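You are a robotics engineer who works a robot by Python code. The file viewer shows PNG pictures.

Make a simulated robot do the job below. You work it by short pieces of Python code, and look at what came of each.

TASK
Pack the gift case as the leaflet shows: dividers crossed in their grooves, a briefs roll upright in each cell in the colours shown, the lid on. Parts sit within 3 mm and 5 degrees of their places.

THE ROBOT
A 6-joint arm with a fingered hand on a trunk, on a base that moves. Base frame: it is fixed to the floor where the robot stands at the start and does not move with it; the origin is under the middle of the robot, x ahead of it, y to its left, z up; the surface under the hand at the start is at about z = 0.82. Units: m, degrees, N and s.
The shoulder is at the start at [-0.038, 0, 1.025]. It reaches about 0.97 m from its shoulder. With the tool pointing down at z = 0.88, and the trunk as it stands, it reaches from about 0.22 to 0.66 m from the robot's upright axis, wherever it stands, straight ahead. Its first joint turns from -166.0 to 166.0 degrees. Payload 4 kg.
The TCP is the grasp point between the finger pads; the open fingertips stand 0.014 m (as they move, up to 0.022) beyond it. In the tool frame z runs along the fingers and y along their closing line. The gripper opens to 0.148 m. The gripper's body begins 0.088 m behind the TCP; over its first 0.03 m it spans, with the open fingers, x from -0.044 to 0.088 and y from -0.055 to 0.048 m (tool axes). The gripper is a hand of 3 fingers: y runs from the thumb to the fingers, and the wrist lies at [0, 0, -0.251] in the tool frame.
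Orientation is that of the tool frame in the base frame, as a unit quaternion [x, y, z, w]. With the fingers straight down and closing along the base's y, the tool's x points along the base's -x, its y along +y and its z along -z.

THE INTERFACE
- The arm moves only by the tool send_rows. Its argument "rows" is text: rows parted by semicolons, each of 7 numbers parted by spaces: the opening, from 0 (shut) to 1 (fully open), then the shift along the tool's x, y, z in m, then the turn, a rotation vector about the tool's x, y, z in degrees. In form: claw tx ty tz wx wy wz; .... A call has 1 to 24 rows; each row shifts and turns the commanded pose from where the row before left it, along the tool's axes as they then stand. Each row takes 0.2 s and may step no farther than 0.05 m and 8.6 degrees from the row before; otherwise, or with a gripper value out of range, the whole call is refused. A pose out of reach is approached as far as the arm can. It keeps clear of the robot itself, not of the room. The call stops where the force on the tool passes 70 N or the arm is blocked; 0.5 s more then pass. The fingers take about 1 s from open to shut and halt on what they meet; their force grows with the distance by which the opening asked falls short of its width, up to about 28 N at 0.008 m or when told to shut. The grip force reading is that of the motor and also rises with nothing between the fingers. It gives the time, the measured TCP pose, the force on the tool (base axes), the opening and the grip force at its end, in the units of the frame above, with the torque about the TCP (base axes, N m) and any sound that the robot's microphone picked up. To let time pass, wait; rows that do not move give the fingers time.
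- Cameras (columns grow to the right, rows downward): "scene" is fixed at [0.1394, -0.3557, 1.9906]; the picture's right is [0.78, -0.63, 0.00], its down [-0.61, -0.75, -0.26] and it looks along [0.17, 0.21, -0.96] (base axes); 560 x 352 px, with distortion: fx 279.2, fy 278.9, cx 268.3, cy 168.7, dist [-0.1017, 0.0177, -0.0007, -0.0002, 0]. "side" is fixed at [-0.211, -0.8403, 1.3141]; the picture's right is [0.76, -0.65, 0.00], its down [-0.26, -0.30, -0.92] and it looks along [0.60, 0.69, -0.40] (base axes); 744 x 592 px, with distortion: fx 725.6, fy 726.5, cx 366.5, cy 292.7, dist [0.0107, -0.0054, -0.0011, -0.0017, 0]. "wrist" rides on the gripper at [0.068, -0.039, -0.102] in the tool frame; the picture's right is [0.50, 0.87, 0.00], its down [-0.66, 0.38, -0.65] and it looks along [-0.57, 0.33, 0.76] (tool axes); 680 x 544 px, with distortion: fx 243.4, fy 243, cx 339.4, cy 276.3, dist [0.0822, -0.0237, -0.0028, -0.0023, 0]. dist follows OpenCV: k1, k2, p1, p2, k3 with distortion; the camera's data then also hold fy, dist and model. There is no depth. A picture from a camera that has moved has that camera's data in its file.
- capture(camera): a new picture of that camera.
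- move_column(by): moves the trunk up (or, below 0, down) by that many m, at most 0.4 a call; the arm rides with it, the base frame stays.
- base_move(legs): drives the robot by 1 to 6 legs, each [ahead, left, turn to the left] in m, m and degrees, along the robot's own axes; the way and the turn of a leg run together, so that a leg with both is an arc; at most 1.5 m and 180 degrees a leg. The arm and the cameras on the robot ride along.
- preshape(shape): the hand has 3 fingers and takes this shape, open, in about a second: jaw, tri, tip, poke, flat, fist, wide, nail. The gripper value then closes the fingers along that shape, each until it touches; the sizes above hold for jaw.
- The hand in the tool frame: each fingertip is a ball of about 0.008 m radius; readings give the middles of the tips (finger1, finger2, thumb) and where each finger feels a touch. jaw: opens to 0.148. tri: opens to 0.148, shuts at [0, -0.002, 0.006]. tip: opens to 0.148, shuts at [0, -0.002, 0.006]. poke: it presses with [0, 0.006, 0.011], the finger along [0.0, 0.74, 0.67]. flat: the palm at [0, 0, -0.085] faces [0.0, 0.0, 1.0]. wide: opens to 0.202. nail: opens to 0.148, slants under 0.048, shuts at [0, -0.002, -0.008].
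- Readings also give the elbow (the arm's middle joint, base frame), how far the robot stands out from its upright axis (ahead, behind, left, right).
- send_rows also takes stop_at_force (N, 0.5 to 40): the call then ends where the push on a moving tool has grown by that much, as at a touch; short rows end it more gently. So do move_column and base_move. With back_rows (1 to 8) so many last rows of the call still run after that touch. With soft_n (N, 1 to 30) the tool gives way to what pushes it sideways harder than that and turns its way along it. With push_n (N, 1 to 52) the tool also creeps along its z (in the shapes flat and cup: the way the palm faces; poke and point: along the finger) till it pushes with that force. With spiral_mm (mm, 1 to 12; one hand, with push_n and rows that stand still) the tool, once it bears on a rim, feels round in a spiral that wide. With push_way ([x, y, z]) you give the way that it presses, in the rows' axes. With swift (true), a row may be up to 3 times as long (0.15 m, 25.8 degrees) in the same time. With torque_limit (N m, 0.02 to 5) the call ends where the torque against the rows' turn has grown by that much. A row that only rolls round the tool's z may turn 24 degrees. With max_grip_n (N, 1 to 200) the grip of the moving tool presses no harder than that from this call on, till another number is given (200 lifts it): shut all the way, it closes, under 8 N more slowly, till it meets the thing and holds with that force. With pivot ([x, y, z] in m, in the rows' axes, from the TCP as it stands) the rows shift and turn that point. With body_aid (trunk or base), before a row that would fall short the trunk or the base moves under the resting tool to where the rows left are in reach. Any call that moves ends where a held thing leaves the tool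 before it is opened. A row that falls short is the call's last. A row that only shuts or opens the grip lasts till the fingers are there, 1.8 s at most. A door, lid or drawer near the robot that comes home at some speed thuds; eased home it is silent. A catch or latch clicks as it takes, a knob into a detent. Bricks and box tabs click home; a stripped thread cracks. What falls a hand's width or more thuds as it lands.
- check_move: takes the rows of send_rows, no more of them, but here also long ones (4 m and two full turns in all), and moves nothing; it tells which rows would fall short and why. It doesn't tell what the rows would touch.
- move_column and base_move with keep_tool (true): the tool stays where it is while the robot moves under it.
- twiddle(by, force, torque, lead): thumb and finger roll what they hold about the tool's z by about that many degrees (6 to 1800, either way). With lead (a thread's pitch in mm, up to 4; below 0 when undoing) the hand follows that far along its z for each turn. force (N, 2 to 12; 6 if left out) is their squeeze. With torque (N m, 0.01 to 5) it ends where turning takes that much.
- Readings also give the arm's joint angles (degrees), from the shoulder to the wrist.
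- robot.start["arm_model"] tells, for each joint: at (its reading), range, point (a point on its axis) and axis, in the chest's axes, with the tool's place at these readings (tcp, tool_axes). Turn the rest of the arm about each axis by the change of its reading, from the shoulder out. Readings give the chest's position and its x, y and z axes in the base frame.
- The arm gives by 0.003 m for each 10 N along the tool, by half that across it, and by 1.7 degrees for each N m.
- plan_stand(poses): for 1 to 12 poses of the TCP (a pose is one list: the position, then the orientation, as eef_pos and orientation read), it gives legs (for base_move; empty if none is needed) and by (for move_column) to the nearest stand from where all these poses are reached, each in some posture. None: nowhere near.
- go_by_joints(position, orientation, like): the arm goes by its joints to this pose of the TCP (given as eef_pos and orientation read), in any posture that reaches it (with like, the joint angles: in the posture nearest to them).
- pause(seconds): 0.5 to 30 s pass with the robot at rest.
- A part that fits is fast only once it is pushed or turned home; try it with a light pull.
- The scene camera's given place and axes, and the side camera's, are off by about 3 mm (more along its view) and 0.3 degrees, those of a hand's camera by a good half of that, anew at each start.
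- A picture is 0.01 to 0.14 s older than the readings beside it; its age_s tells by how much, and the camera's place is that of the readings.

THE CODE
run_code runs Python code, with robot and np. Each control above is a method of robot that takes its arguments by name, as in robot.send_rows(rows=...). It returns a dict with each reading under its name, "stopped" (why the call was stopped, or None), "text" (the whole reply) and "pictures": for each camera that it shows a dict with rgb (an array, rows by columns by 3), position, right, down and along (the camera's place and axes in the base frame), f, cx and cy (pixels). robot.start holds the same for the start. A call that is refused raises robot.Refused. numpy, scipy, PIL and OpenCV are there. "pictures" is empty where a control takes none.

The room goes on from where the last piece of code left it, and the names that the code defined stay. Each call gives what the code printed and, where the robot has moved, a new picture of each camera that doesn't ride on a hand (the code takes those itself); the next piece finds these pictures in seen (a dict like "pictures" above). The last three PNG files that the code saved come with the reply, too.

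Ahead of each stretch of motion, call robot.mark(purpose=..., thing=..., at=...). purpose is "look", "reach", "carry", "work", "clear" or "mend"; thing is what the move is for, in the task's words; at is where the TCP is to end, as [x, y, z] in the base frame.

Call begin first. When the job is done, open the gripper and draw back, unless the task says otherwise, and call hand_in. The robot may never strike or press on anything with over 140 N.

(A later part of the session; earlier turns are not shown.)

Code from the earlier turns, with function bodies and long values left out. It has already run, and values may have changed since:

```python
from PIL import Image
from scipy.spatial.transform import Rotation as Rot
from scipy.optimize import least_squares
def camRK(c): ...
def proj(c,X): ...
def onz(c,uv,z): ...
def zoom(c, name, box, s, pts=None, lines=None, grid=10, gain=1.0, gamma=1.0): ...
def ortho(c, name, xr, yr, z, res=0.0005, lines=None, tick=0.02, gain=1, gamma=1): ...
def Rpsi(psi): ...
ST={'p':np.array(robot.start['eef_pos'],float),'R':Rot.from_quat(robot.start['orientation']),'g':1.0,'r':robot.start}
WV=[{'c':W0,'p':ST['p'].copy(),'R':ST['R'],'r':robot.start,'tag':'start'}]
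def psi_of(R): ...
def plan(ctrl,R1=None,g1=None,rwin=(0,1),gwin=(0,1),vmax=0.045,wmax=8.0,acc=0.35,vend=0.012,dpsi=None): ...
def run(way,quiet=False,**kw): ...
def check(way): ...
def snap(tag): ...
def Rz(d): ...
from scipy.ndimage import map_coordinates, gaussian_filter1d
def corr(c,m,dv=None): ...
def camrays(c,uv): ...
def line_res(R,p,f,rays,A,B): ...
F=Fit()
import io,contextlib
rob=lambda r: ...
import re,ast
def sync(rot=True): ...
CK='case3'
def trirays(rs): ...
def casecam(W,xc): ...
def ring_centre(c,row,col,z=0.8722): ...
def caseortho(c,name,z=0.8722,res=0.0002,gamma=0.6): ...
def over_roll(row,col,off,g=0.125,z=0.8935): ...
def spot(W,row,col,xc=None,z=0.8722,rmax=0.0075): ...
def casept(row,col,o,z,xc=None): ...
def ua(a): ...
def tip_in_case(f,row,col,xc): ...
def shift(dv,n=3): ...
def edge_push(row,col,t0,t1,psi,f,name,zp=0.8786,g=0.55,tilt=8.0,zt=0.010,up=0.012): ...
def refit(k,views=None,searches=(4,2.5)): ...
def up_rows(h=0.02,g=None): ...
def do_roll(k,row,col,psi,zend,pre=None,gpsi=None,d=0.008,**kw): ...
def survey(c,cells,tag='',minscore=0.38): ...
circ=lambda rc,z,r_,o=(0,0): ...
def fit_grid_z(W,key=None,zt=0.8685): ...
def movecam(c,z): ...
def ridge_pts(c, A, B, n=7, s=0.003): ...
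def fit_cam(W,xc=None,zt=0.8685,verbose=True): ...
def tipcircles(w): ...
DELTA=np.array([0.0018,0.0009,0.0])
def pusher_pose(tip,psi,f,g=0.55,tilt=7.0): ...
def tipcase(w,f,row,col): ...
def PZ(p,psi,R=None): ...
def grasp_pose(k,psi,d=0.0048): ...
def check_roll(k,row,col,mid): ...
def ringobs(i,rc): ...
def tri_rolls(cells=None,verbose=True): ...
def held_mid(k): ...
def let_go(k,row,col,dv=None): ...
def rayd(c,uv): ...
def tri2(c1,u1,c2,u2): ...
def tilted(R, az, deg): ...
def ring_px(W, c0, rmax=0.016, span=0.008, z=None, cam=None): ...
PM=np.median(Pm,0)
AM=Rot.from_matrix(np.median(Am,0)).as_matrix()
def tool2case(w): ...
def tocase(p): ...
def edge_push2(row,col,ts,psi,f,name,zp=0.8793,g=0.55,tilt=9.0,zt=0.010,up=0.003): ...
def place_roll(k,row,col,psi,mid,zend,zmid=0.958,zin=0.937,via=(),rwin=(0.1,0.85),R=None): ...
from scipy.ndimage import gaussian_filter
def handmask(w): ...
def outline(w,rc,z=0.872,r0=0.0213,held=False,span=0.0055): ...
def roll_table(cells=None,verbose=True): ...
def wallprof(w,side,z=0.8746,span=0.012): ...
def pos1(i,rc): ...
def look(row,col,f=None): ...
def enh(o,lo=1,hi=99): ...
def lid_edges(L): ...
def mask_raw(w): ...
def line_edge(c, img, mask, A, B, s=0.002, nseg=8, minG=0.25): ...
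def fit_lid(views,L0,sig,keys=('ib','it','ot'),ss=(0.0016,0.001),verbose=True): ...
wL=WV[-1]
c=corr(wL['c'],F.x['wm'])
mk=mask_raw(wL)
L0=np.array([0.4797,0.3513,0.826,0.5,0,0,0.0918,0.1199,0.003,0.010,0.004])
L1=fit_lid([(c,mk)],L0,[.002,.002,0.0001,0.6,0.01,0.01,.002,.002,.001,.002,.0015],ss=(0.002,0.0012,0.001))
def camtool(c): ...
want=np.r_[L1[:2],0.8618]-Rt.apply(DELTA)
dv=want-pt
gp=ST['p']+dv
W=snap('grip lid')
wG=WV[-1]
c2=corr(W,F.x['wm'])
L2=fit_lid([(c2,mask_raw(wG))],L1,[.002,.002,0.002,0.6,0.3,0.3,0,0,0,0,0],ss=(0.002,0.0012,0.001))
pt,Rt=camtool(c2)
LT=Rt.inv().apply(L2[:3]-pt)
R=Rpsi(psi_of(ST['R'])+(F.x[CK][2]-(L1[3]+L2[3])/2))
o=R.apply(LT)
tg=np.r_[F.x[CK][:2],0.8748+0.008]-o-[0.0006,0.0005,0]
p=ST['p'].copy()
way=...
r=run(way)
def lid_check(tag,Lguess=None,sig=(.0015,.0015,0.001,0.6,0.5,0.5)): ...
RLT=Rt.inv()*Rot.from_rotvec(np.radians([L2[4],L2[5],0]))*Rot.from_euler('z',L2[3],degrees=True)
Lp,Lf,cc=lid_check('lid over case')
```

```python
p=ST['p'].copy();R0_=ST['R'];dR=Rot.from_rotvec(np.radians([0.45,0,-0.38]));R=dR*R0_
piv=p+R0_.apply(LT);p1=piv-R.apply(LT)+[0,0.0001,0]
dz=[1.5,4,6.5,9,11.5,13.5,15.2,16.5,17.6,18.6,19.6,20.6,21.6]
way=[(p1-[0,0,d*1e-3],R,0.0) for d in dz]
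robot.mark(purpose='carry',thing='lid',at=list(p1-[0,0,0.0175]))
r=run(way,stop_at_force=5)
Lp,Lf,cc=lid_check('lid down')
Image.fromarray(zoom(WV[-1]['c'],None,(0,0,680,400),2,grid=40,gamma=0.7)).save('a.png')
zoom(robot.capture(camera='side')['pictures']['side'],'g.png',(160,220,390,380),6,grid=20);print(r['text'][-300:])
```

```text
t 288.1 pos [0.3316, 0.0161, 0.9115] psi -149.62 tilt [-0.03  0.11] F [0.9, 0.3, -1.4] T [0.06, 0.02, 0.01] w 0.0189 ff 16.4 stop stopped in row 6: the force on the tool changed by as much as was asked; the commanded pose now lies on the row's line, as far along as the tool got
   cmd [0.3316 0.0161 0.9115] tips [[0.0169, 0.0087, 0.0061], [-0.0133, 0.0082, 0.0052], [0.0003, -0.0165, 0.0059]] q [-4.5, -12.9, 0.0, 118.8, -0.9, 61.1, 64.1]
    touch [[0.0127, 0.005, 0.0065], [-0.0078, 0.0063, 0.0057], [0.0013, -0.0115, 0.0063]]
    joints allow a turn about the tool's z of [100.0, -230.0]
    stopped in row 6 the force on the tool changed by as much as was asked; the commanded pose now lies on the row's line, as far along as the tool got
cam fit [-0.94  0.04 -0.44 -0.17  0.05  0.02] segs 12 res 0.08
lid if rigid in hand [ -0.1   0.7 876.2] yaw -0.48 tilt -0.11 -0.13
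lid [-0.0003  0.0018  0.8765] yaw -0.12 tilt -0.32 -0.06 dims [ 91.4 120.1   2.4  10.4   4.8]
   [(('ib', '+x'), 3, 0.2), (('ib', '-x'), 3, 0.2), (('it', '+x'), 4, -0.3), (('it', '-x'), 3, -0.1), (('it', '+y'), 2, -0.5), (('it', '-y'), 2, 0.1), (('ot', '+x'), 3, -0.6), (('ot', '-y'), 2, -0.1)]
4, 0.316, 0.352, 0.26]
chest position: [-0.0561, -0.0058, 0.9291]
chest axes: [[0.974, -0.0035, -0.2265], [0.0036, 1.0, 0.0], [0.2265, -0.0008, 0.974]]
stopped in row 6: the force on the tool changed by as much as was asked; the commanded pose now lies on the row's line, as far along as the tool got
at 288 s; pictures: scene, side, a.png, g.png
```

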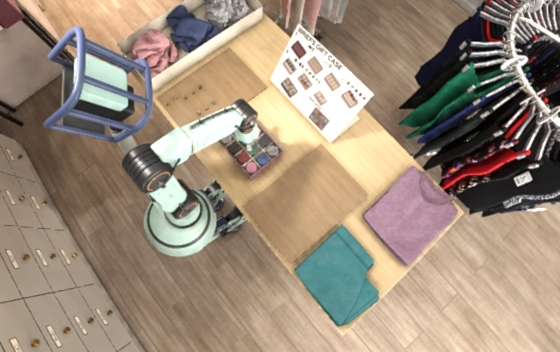

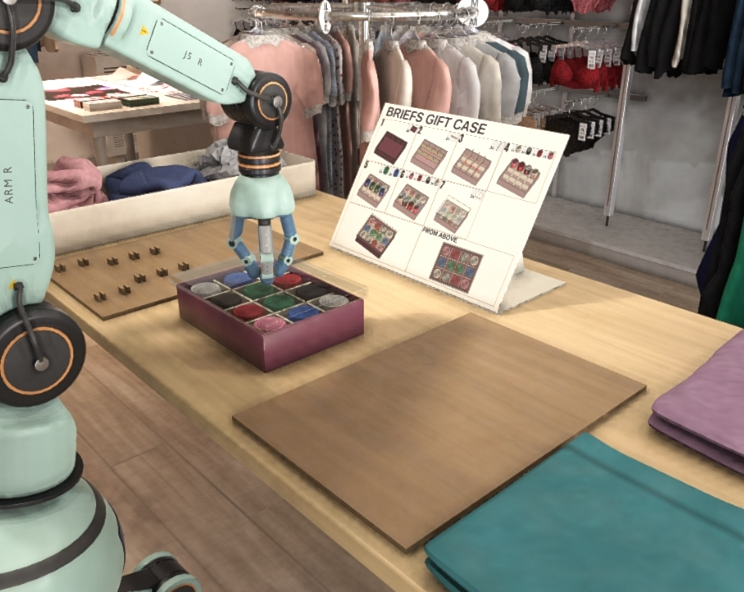

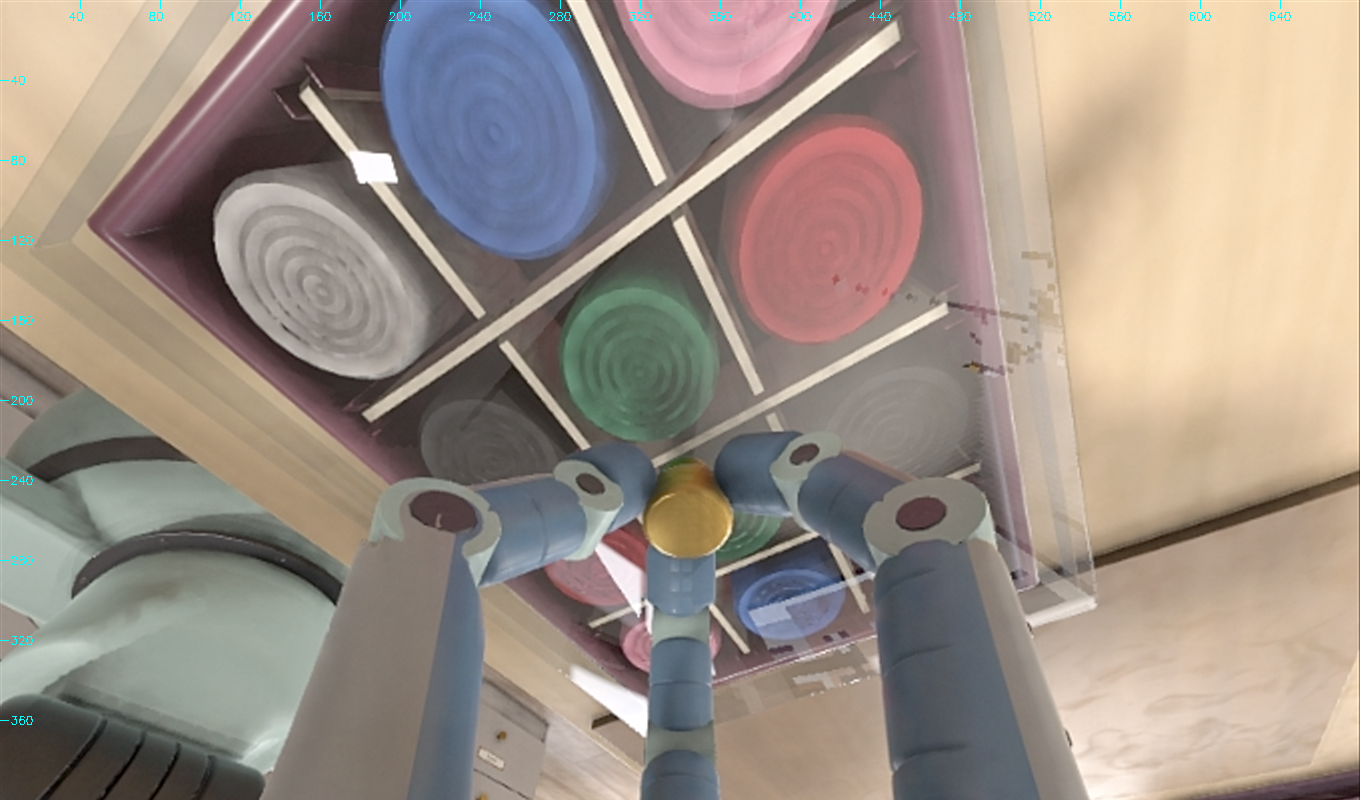

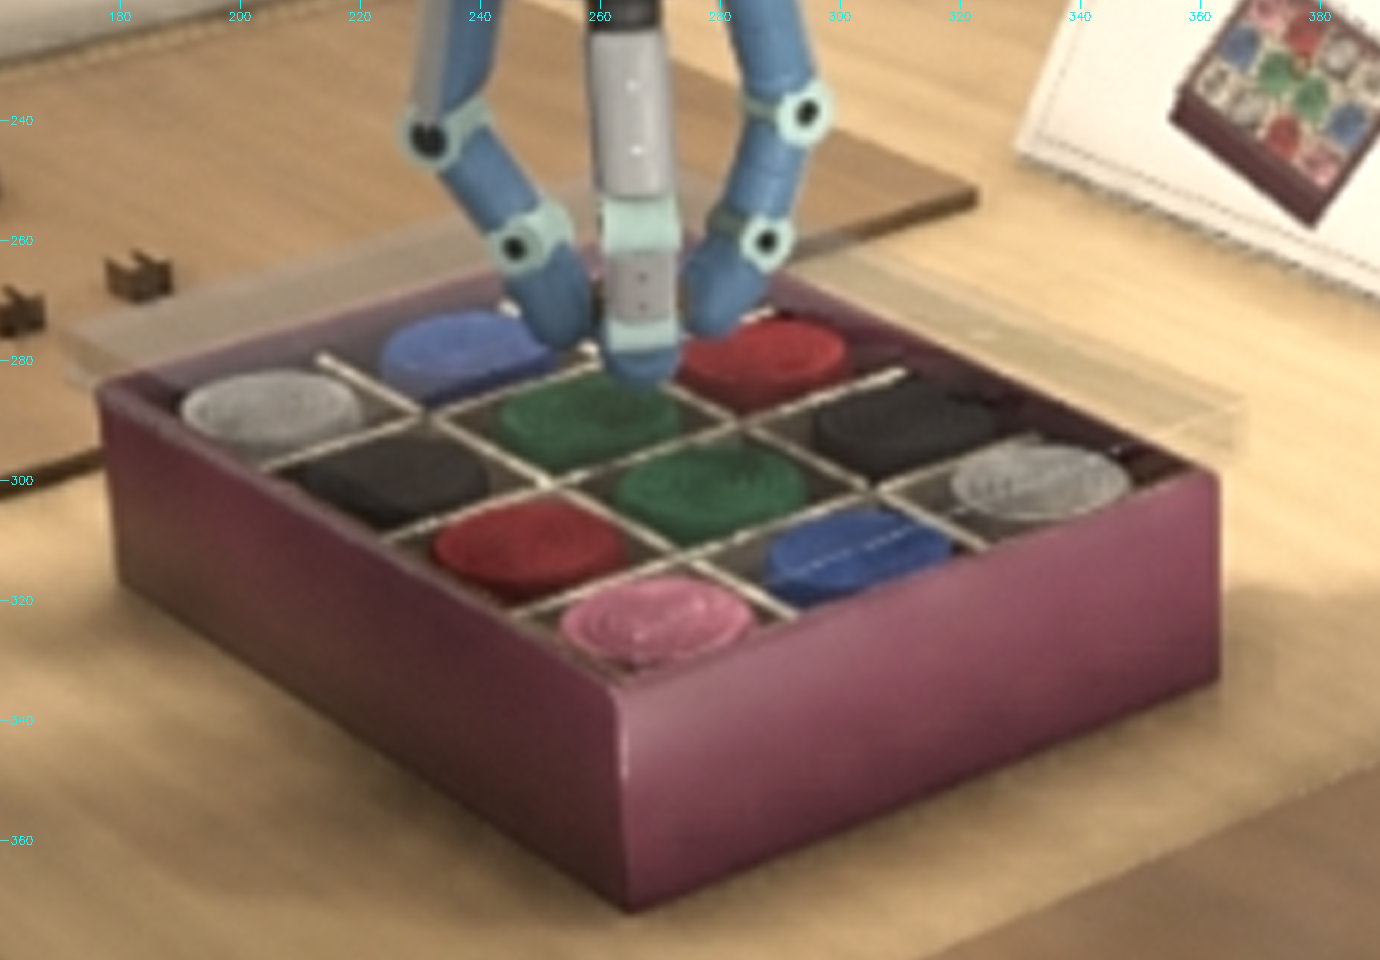

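```python
sync()
w=WV[-1];cc=w['cc']
Dn=robot.capture(camera='side')['pictures']['side']
for tx in(-0.3,-1.0,-1.7):
    Lg=Lf.copy();Lg[4]=tx;Lg[2]=0.8765
    Lx=fit_lid([(cc,w['mask'])],Lg,[.002,.002,0.0012,0.6,1,1]+[0]*5,ss=(0.0018,0.0012,0.0008))
a=enh(zoom(cc,None,(0,0,680,400),2,grid=40,gamma=0.7));Image.fromarray(a).save('a.png')
o=ortho(cc,None,(-0.115,0.115),(-0.16,0.14),0.8765,res=0.0002,gamma=0.7);g=o.astype(np.float32);g=g-gaussian_filter(g,(25,25,0));Image.fromarray(np.clip(g*5+128,0,255).astype(np.uint8)).save('b.png')
```

```text
rot off [ 0.35   -0.0346  0.0371]
pos off [ 0.981  -0.2467 -0.1465]
lid [-0.0007  0.0032  0.8772] yaw 0.56 tilt 0.32 -0.84 dims [ 91.4 120.1   2.4  10.4   4.8]
   [(('ib', '+x'), 4, 0.3), (('ib', '-x'), 2, -0.1), (('ib', '+y'), 3, 0.1), (('ib', '-y'), 2, 0.2), (('it', '+x'), 4, -0.4), (('it', '-x'), 3, 0.0), (('it', '+y'), 2, -0.3), (('ot', '+x'), 4, -0.2), (('ot', '-x'), 3, 0.1)]
lid [-0.      0.0008  0.8763] yaw 0.27 tilt -0.28 -0.19 dims [ 91.4 120.1   2.4  10.4   4.8]
   [(('ib', '+x'), 5, 0.2), (('ib', '-x'), 3, -0.2), (('ib', '-y'), 3, 0.1), (('it', '+x'), 5, 0.0), (('it', '-x'), 3, 0.1), (('ot', '+x'), 4, -0.2), (('ot', '-y'), 2, -0.2)]
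lid [-0.0001  0.0036  0.8766] yaw -0.10 tilt -1.21 0.16 dims [ 91.4 120.1   2.4  10.4   4.8]
   [(('ib', '+x'), 3, 0.2), (('ib', '-y'), 3, -0.0), (('it', '+x'), 4, -0.3), (('it', '+y'), 2, -0.2), (('it', '-y'), 3, 0.2), (('ot', '+x'), 3, -0.3)]
at 288 s; pictures: scene, side, a.png, b.png
```

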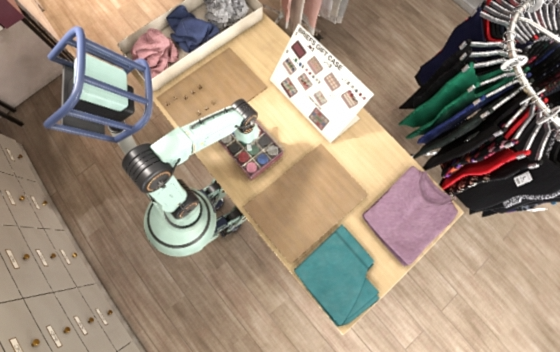

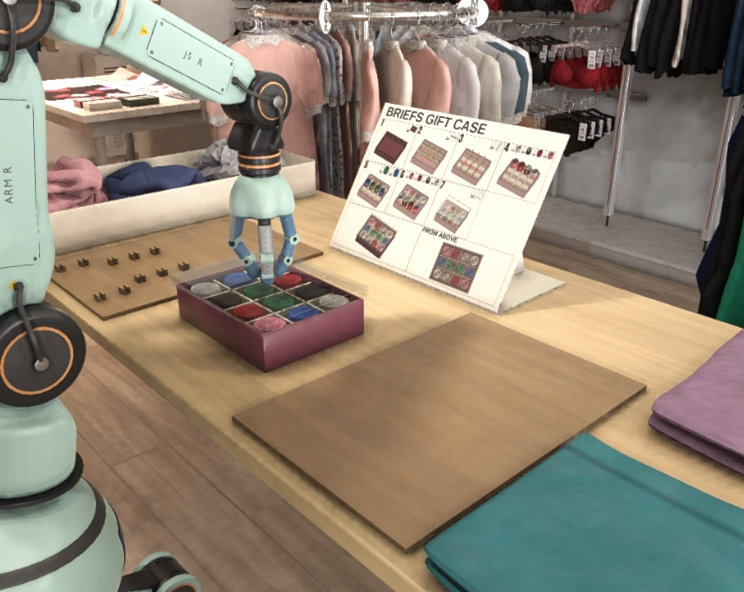

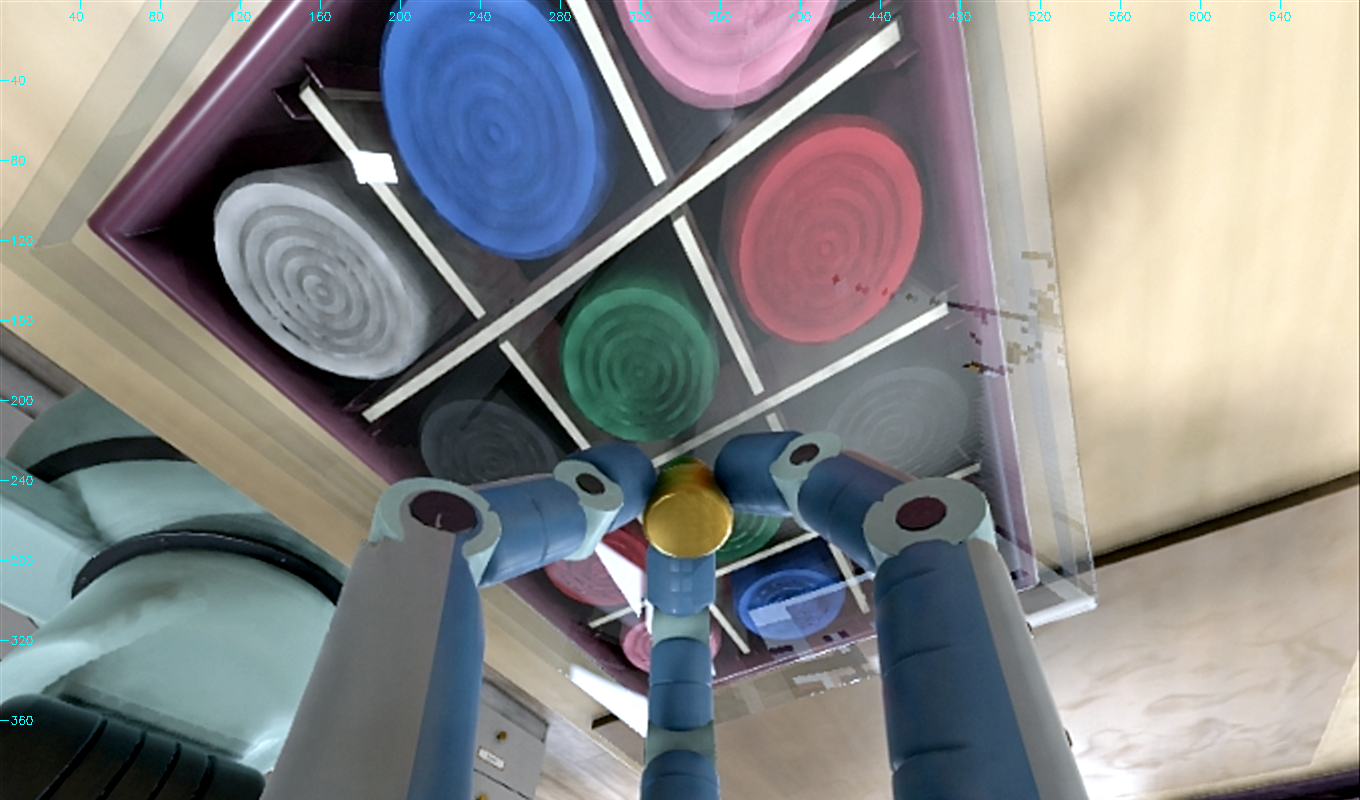

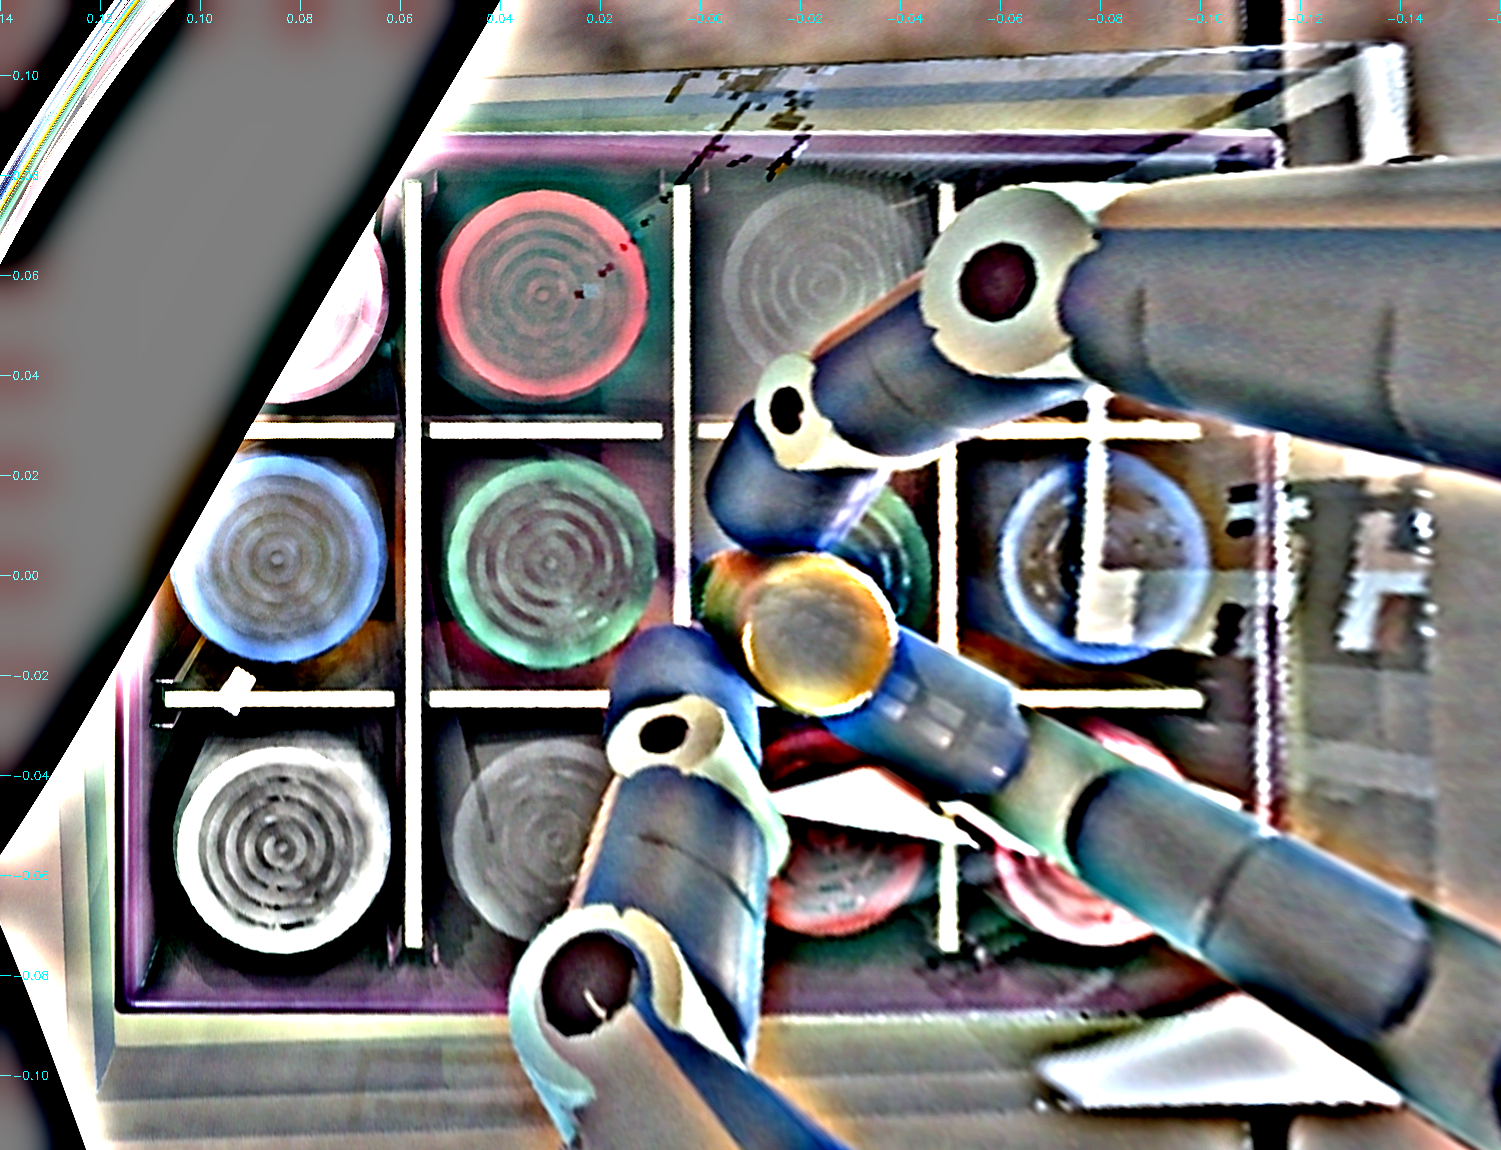

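```python
def op(col,row): return np.array([0.115-row*0.0002,0.14-col*0.0002,0.8765])
picks={('ot','+x'):[(490,77),(1000,58),(1390,43)],('it','+x'):[(480,96),(1180,74)],('ib','+x'):[(470,113),(900,104)],('ot','+y'):[(60,815),(66,1000)],('it','+y'):[(85,780),(97,1090)],('ib','+y'):[(103,750),(115,1040)],('ib','-x'):[(120,1047),(510,1043)],('it','-x'):[(110,1100),(510,1095)],('ot','-x'):[(100,1138),(550,1135)],('ot','-y'):[(1407,60),(1410,150),(1432,550)]}
Rk,Kk,dk,pk=camRK(cc)
def f(u):
    E=lid_edges(np.r_[Lp[:6]+u*[.002,.002,.002,2,2,2],L1[6:]]);f.rs=[line_res(Rk,pk,Kk[0,0],camrays(cc,proj(cc,np.array([op(*q) for q in v]))),*E[k_]) for k_,v in picks.items()]
    return np.r_[np.concatenate(f.rs)/0.7,u]
o=least_squares(f,np.zeros(6),loss='soft_l1');Lm=np.r_[Lp[:6]+o.x*[.002,.002,.002,2,2,2],L1[6:]];print(np.round(Lm[:6],4),[np.round(r_,1) for r_ in f.rs])
Lx=fit_lid([(cc,w['mask'])],Lm,[.001,.001,0.001,0.5,0.5,0.5]+[0]*5,ss=(0.0012,0.0008))
def seglines(E,keys):
    return [list(np.linspace(v[0],v[1],9)) for k_,v in E.items() if k_[0] in keys]
dcase=casecam(Dn,F.x[CK]) # placeholder, replaced below
dd=corr(Dn,F.x['dm']);Qm=Rz(-F.x[CK][2]);dcase=dict(dd);dcase['position']=Qm@(dd['position']-[F.x[CK][0],F.x[CK][1],0])
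for k_ in('right','down','along'): dcase[k_]=Qm@dd[k_]
rim=[[np.array([a*0.0894,b*0.1178,0.8748]) for a,b in((1,1),(1,-1),(-1,-1),(-1,1),(1,1))]]
Image.fromarray(np.vstack([zoom(dcase,None,(160,240,380,345),6,grid=20,gamma=0.8),zoom(dcase,None,(160,240,380,345),6,grid=20,gamma=0.8,lines=seglines(lid_edges(Lx),('ot','ob'))+rim)])).save('g.png')
E=lid_edges(Lx)
for s_ in('+x','-x','+y','-y'): print(s_,np.round(np.array(E['ib',s_])*1000,1).tolist())
```

```text
[ 0.0015 -0.0001  0.8765  1.8449 -0.159   0.7794] [array([-1.3, -0.5, -0.1]), array([0.5, 0.1]), array([2.1, 0.4]), array([-0.2,  0.1]), array([0.1, 0.9]), array([-0.7,  0.4]), array([ 0.2, -1.2]), array([ 0.3, -0.8]), array([ 1. , -0.6]), array([-0.1, -0.3, -0.2])]
lid [0.0012 0.0007 0.8758] yaw 2.10 tilt -0.20 0.53 dims [ 91.4 120.1   2.4  10.4   4.8]
   [(('ib', '+x'), 6, 0.2), (('ib', '-x'), 4, -0.0), (('ib', '+y'), 2, -0.0), (('it', '+x'), 6, -0.1), (('it', '-x'), 4, -0.1), (('it', '+y'), 3, 0.2), (('it', '-y'), 2, 0.2), (('ot', '+x'), 6, -0.2), (('ot', '-x'), 6, 0.1), (('ot', '+y'), 3, -0.1), (('ot', '-y'), 2, -0.4)]
+x [[97.0, -115.9, 875.3], [88.2, 124.0, 874.6]]
-x [[-85.7, -122.6, 877.1], [-94.5, 117.3, 876.3]]
+y [[-94.5, 117.3, 876.3], [88.2, 124.0, 874.6]]
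-y [[-85.7, -122.6, 877.1], [97.0, -115.9, 875.3]]
at 288 s; pictures: g.png
```

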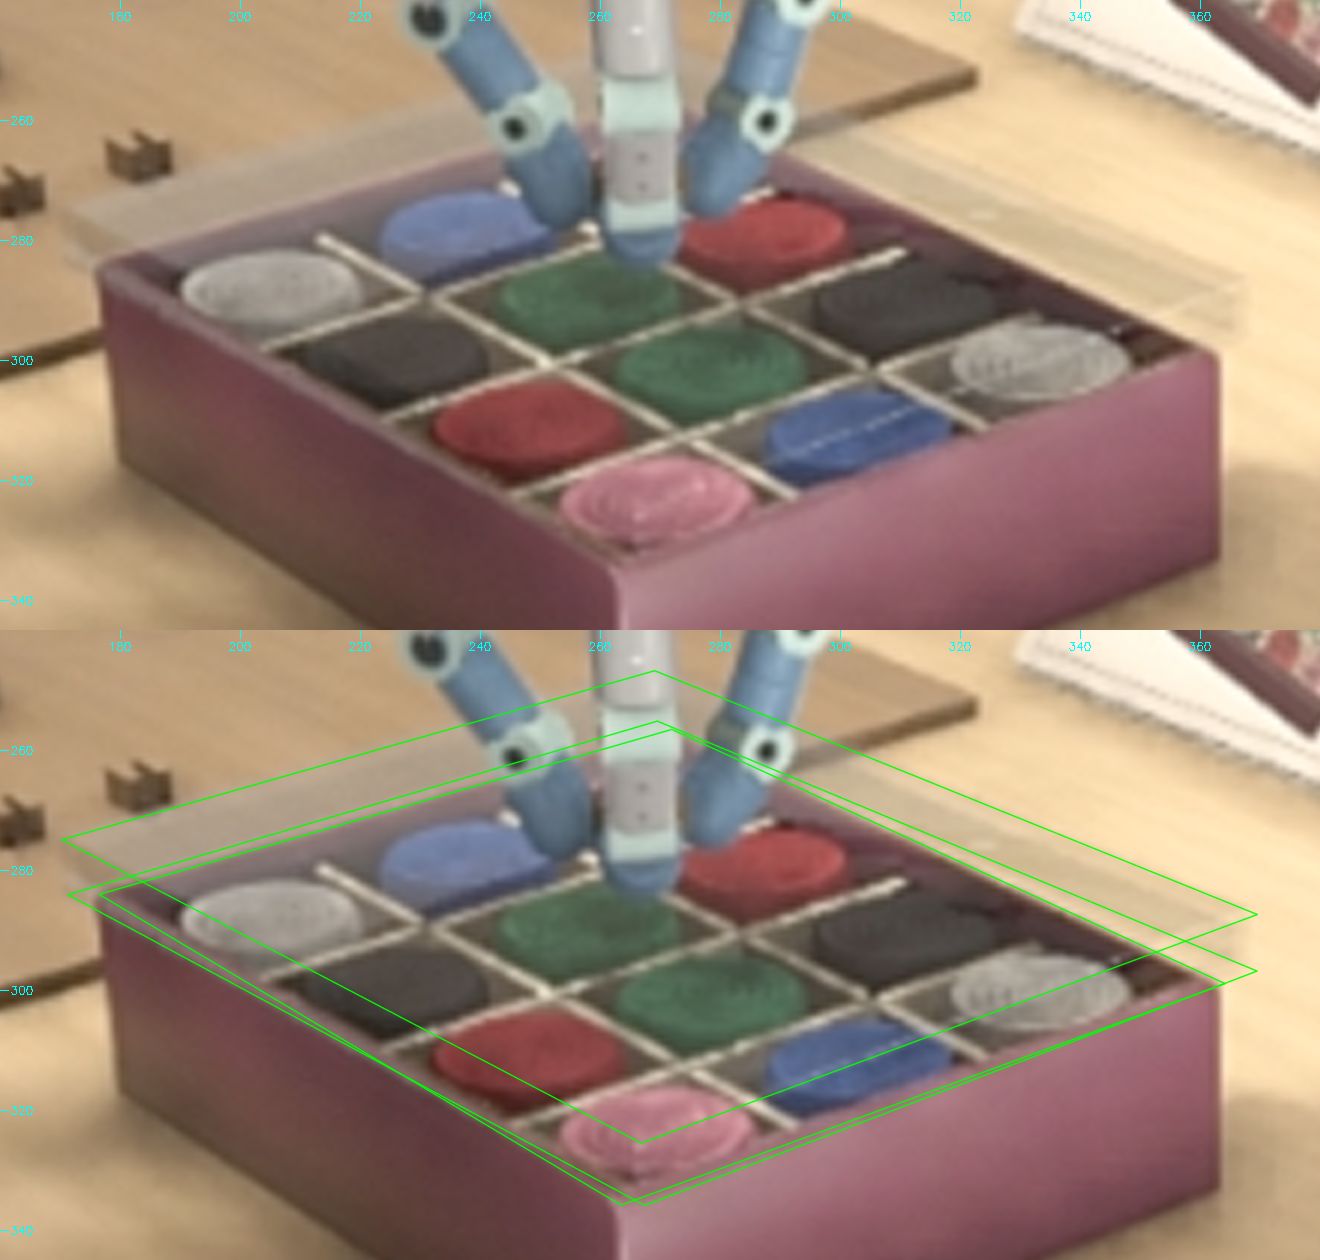

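```python
def lid_now(tag,Lg,wide=True):
    W=snap(tag);w=WV[-1];w['cc']=cc=fit_cam(W);w['mask']=handmask(w);best=None
    for dy in((0,-1.2,1.2,-2.4) if wide else (0,)):
        L_=Lg.copy();L_[3]+=dy;b=io.StringIO()
        with contextlib.redirect_stdout(b): L_=fit_lid([(cc,w['mask'])],L_,[.0015,.0015,0.0012,0.8,0.6,0.6]+[0]*5,ss=(0.0015,0.001,0.0007))
        n=sum(t[1] for t in ast.literal_eval(b.getvalue().split('\n')[1].strip()) if abs(t[2])<0.6)
        print('  seed %+.1f'%dy,np.round(L_[:3]*1000,1),np.round(L_[3:6],2),'n',n)
        if best is None or n>best[0]: best=(n,L_)
    pt,Rt=camtool(cc);print('lid',np.round(best[1][:3]*1000,1),'yaw, tilts',np.round(best[1][3:6],2),'tool',np.round(pt*1000,1),'psi %.2f'%psi_of(Rt))
    return best[1],cc
r=robot.capture(camera='wrist');print({k_:r.get(k_) for k_ in('clock','eef_pos','contact_force','finger_force','width','fingertips','touch')})
Ln,cc=lid_now('lid still',Lx)
A=np.asarray(WV[-1]['c']['rgb']).astype(float);B=np.asarray(WV[-2]['c']['rgb']).astype(float)
Image.fromarray(np.clip((A-B)*6+128,0,255).astype(np.uint8)).resize((1360,1088)).save('a.png')
```

```text
{'clock': None, 'eef_pos': None, 'contact_force': None, 'finger_force': None, 'width': None, 'fingertips': None, 'touch': None}
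cam fit [-0.95  0.03 -0.5  -0.17  0.04  0.02] segs 13 res 0.07
  seed +0.0 [  1.1   0.9 875.7] [ 2.22 -0.32  0.49] n 41
  seed -1.2 [  1.2   0.9 875.7] [ 2.2  -0.32  0.54] n 41
  seed +1.2 [  1.1   0.9 875.7] [ 2.19 -0.27  0.47] n 41
  seed -2.4 [  0.7  -0.2 875.2] [ 0.46 -0.18  0.51] n 28
lid [  1.1   0.9 875.7] yaw, tilts [ 2.22 -0.32  0.49] tool [ -1.9   1.5 912. ] psi -150.17
at 288 s; pictures: a.png
```

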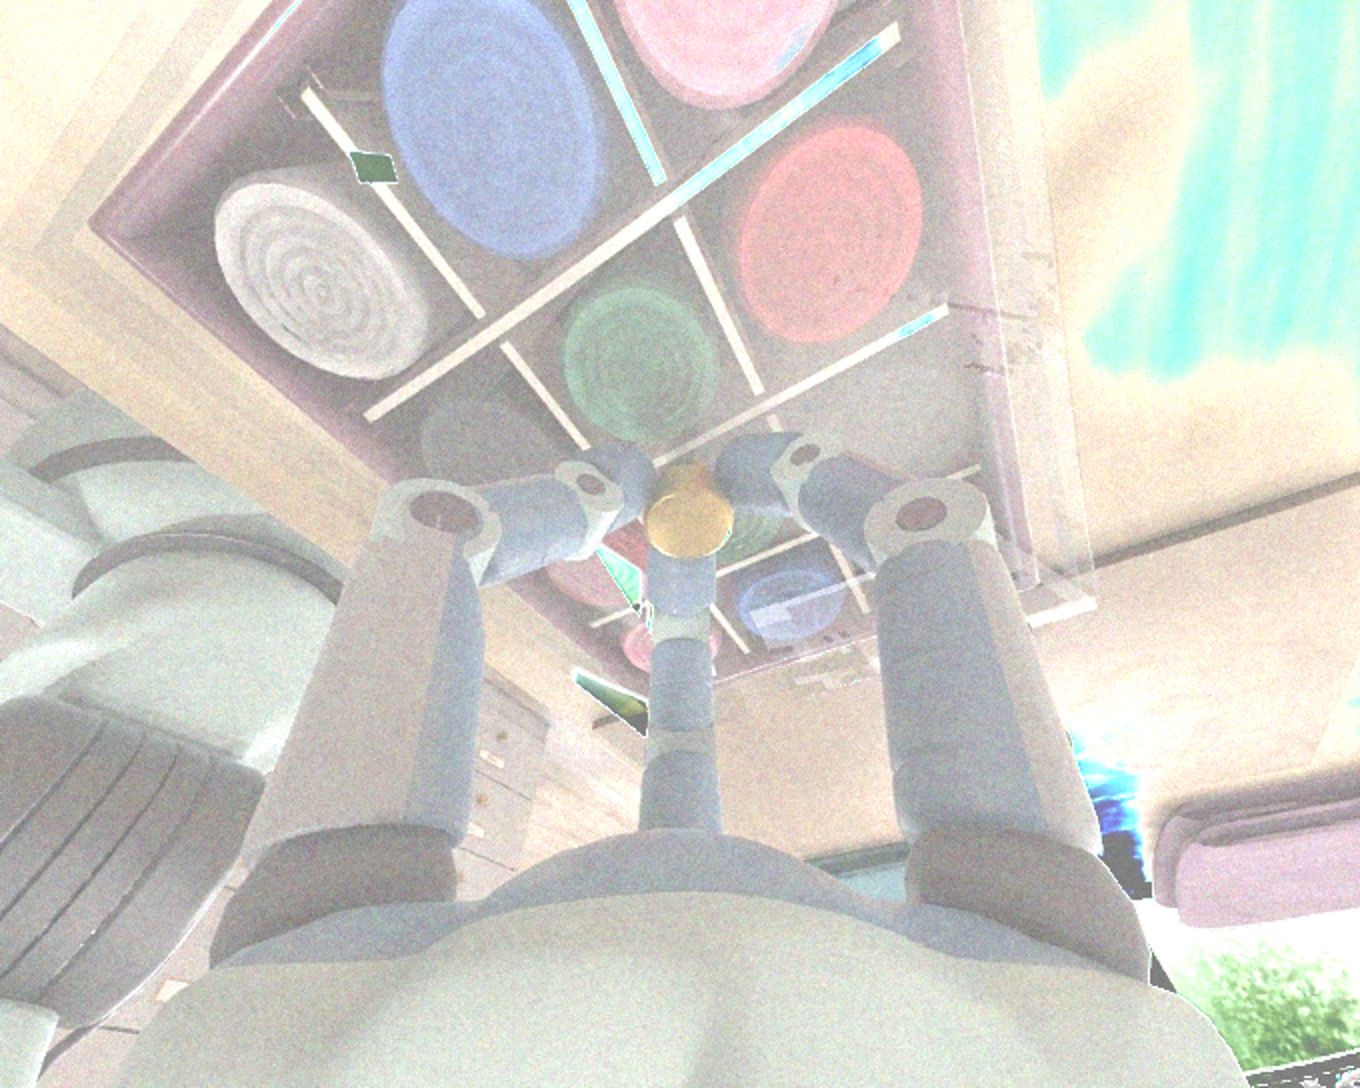

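```python
def lid_move(Ln,cc,dz,n=3,target=(0,0)):
    pt,Rt=camtool(cc);lt=Rt.inv().apply(Ln[:3]-pt);p=ST['p'].copy();R0_=ST['R'];Z=Rz(F.x[CK][2]);piv=p+R0_.apply(lt);way=[]
    for s in np.arange(1,n+1)/n:
        R=Rot.from_rotvec(-s*np.radians(Z@np.array([Ln[4],Ln[5],Ln[3]])))*R0_
        way.append((piv+Z@np.array([(target[0]-Ln[0])*s,(target[1]-Ln[1])*s,0])+[0,0,dz*min(1,2*s)]-R.apply(lt),R,0.0))
    return way
robot.mark(purpose='mend',thing='lid',at=list(ST['p']))
way=lid_move(Ln,cc,0.0012);r=run(way+[way[-1]])
Lg=np.r_[0,0,Ln[2]+0.0012,0,0,0,L1[6:]]
Ln,cc=lid_now('lid squared',Lg)
o=ortho(cc,None,(-0.115,0.115),(-0.16,0.14),Ln[2],res=0.0002,gamma=0.7);g=o.astype(np.float32);g=g-gaussian_filter(g,(25,25,0));Image.fromarray(np.clip(g*5+128,0,255).astype(np.uint8)).save('b.png')
```

```text
t 289.4 pos [0.3309, 0.0149, 0.9141] psi -151.76 tilt [0.3  0.67] F [-0.3, -0.8, -1.6] T [-0.02, -0.01, 0.04] w 0.0189 ff 15.8 stop None
   cmd [0.3312 0.0148 0.9125] tips [[0.0169, 0.0087, 0.0061], [-0.0133, 0.0082, 0.0052], [0.0003, -0.0165, 0.0059]] q [-4.0, -13.5, 0.0, 119.4, -0.3, 60.7, 65.6]
    touch [[0.0139, 0.0067, 0.0066], [-0.0084, 0.0064, 0.0055], [0.0011, -0.0111, 0.0061]]
    joints allow a turn about the tool's z of [100.0, -230.0]
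cam fit [ 0.26  0.94 -0.35 -0.22 -0.01 -0.03] segs 14 res 0.08
  seed +0.0 [ -1.6  -0.7 876.2] [-0.29 -0.72  0.32] n 42
  seed -1.2 [ -0.8   2.4 877.1] [-0.89 -0.18  0.25] n 38
  seed +1.2 [  0.7   0.1 877.1] [ 1.19 -0.56  0.01] n 27
  seed -2.4 [  0.7  -0.3 877.5] [-3.28  0.77  0.16] n 27
lid [ -1.6  -0.7 876.2] yaw, tilts [-0.29 -0.72  0.32] tool [ -3.9   0.5 912.3] psi -152.45
at 289 s; pictures: scene, side, b.png
```

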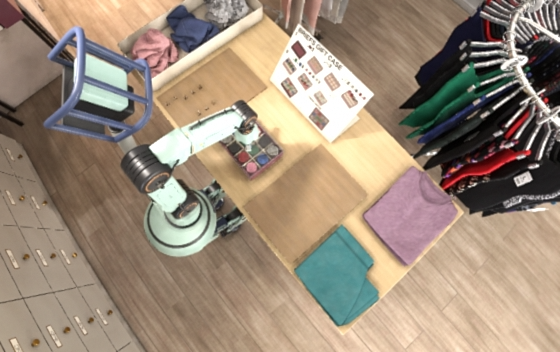

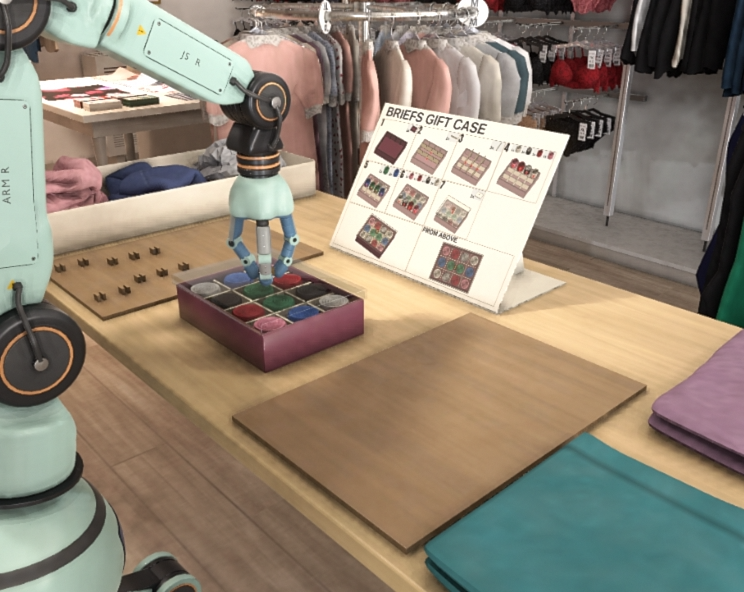

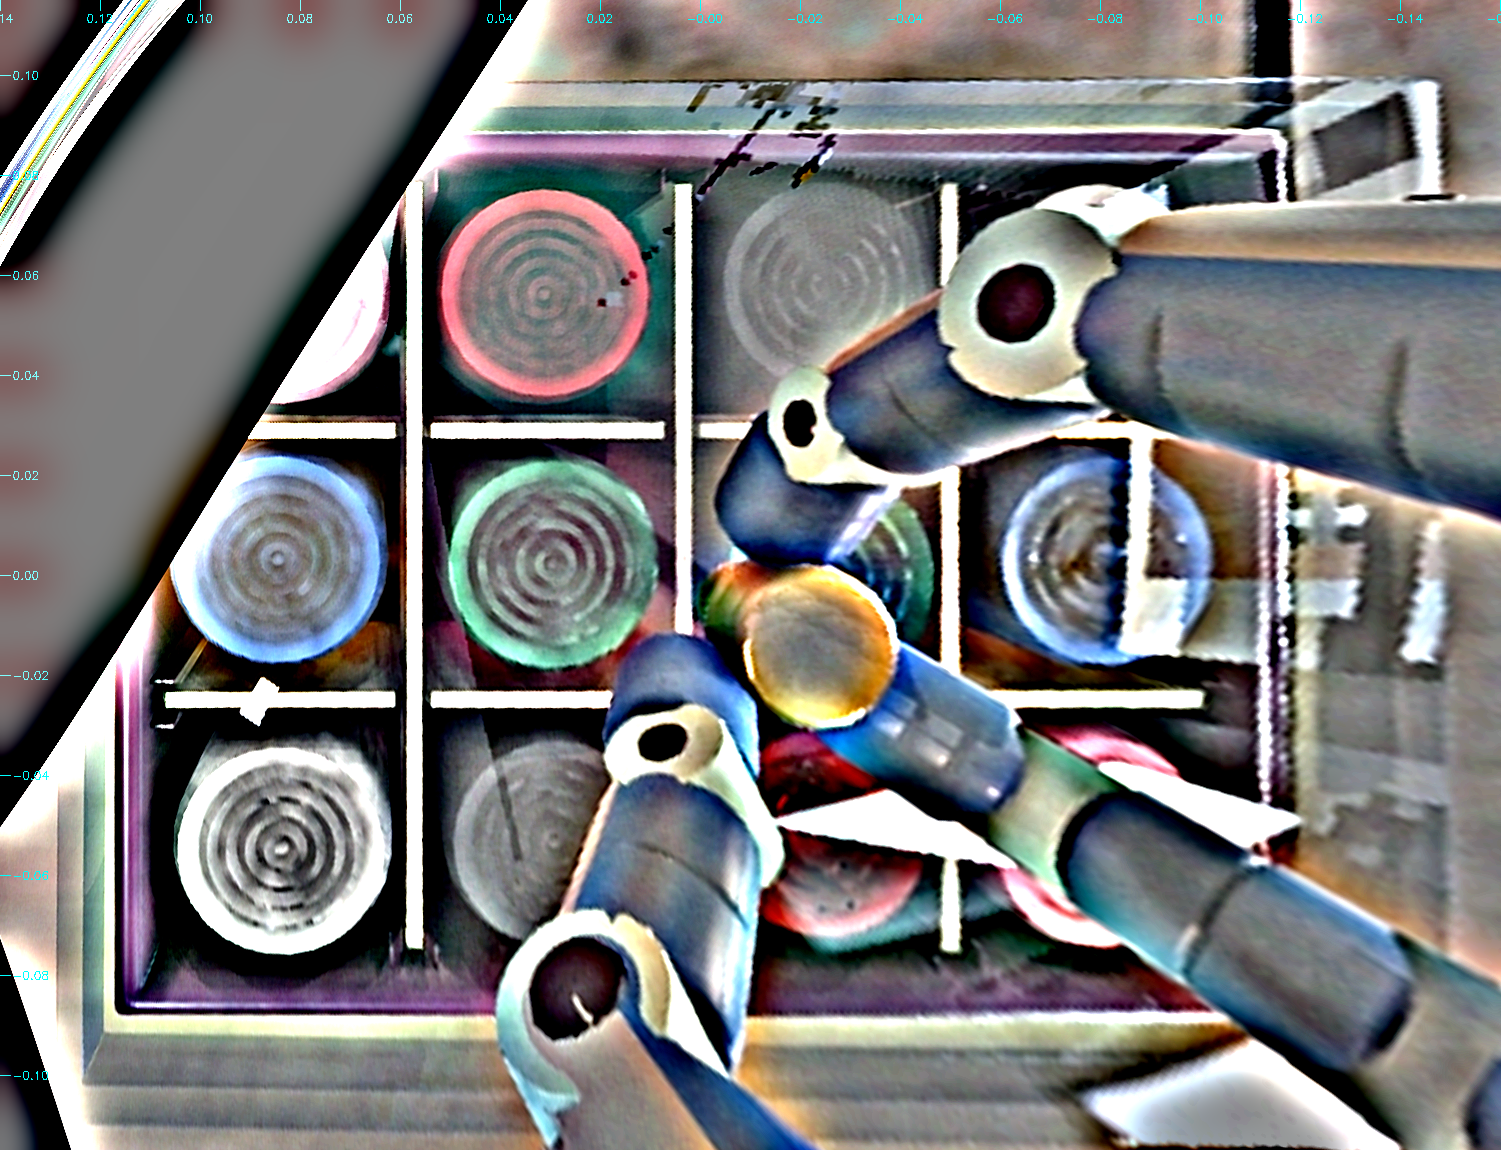

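```python
Lq=Ln.copy();Lq[4]*=0.3;Lq[5]*=0.3
way=lid_move(Lq,cc,0.0,n=2,target=(-0.0002,-0.0002));p,R,_=way[-1]
way+=[(p-[0,0,d*1e-3],R,0.0) for d in(0.8,2.0,3.2,4.2,4.2,4.2)]
robot.mark(purpose='carry',thing='lid',at=list(p-[0,0,0.012]))
r=run(way)
Ln,cc=lid_now('lid started',np.r_[0,0,Ln[2]-0.0035,0,-0.5,0.2,L1[6:]])
o=ortho(cc,None,(-0.115,0.115),(-0.16,0.14),0.8748,res=0.0002,gamma=0.7);g=o.astype(np.float32);g=g-gaussian_filter(g,(25,25,0));Image.fromarray(np.clip(g*5+128,0,255).astype(np.uint8)).save('b.png')
```

```text
t 291.5 pos [0.3325, 0.0148, 0.9095] psi -151.66 tilt [0.66 1.11] F [0.9, -0.1, -3.1] T [0.0, 0.03, 0.02] w 0.0198 ff 15.9 stop None
   cmd [0.3325 0.0152 0.9083] tips [[0.0163, 0.0099, 0.0061], [-0.0133, 0.0082, 0.0052], [0.0, -0.0153, 0.0048]] q [-3.7, -13.2, 0.0, 119.6, 0.2, 59.9, 65.0]
    mean force [-0.25, -0.28, -1.73]
    touch [[0.0129, 0.0074, 0.0059], [-0.0075, 0.0064, 0.0052], [0.0009, -0.0107, 0.006]]
    joints allow a turn about the tool's z of [100.0, -230.0]
cam fit [ 0.09  0.42  0.3  -0.15  0.06  0.11] segs 12 res 0.07
  seed +0.0 [ -0.5   0.2 873.3] [-0.9  -0.42  0.46] n 40
  seed -1.2 [ -0.5   0.2 873.2] [-0.94 -0.5   0.44] n 42
  seed +1.2 [ -1.4  -1.  872.5] [ 0.94 -0.13 -0.09] n 27
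  seed -2.4 [ -0.2   0.9 872.3] [-1.37 -1.26  0.21] n 42
lid [ -0.5   0.2 873.2] yaw, tilts [-0.94 -0.5   0.44] tool [ -2.2   0.4 909.6] psi -152.43
at 291 s; pictures: scene, side, b.png
```

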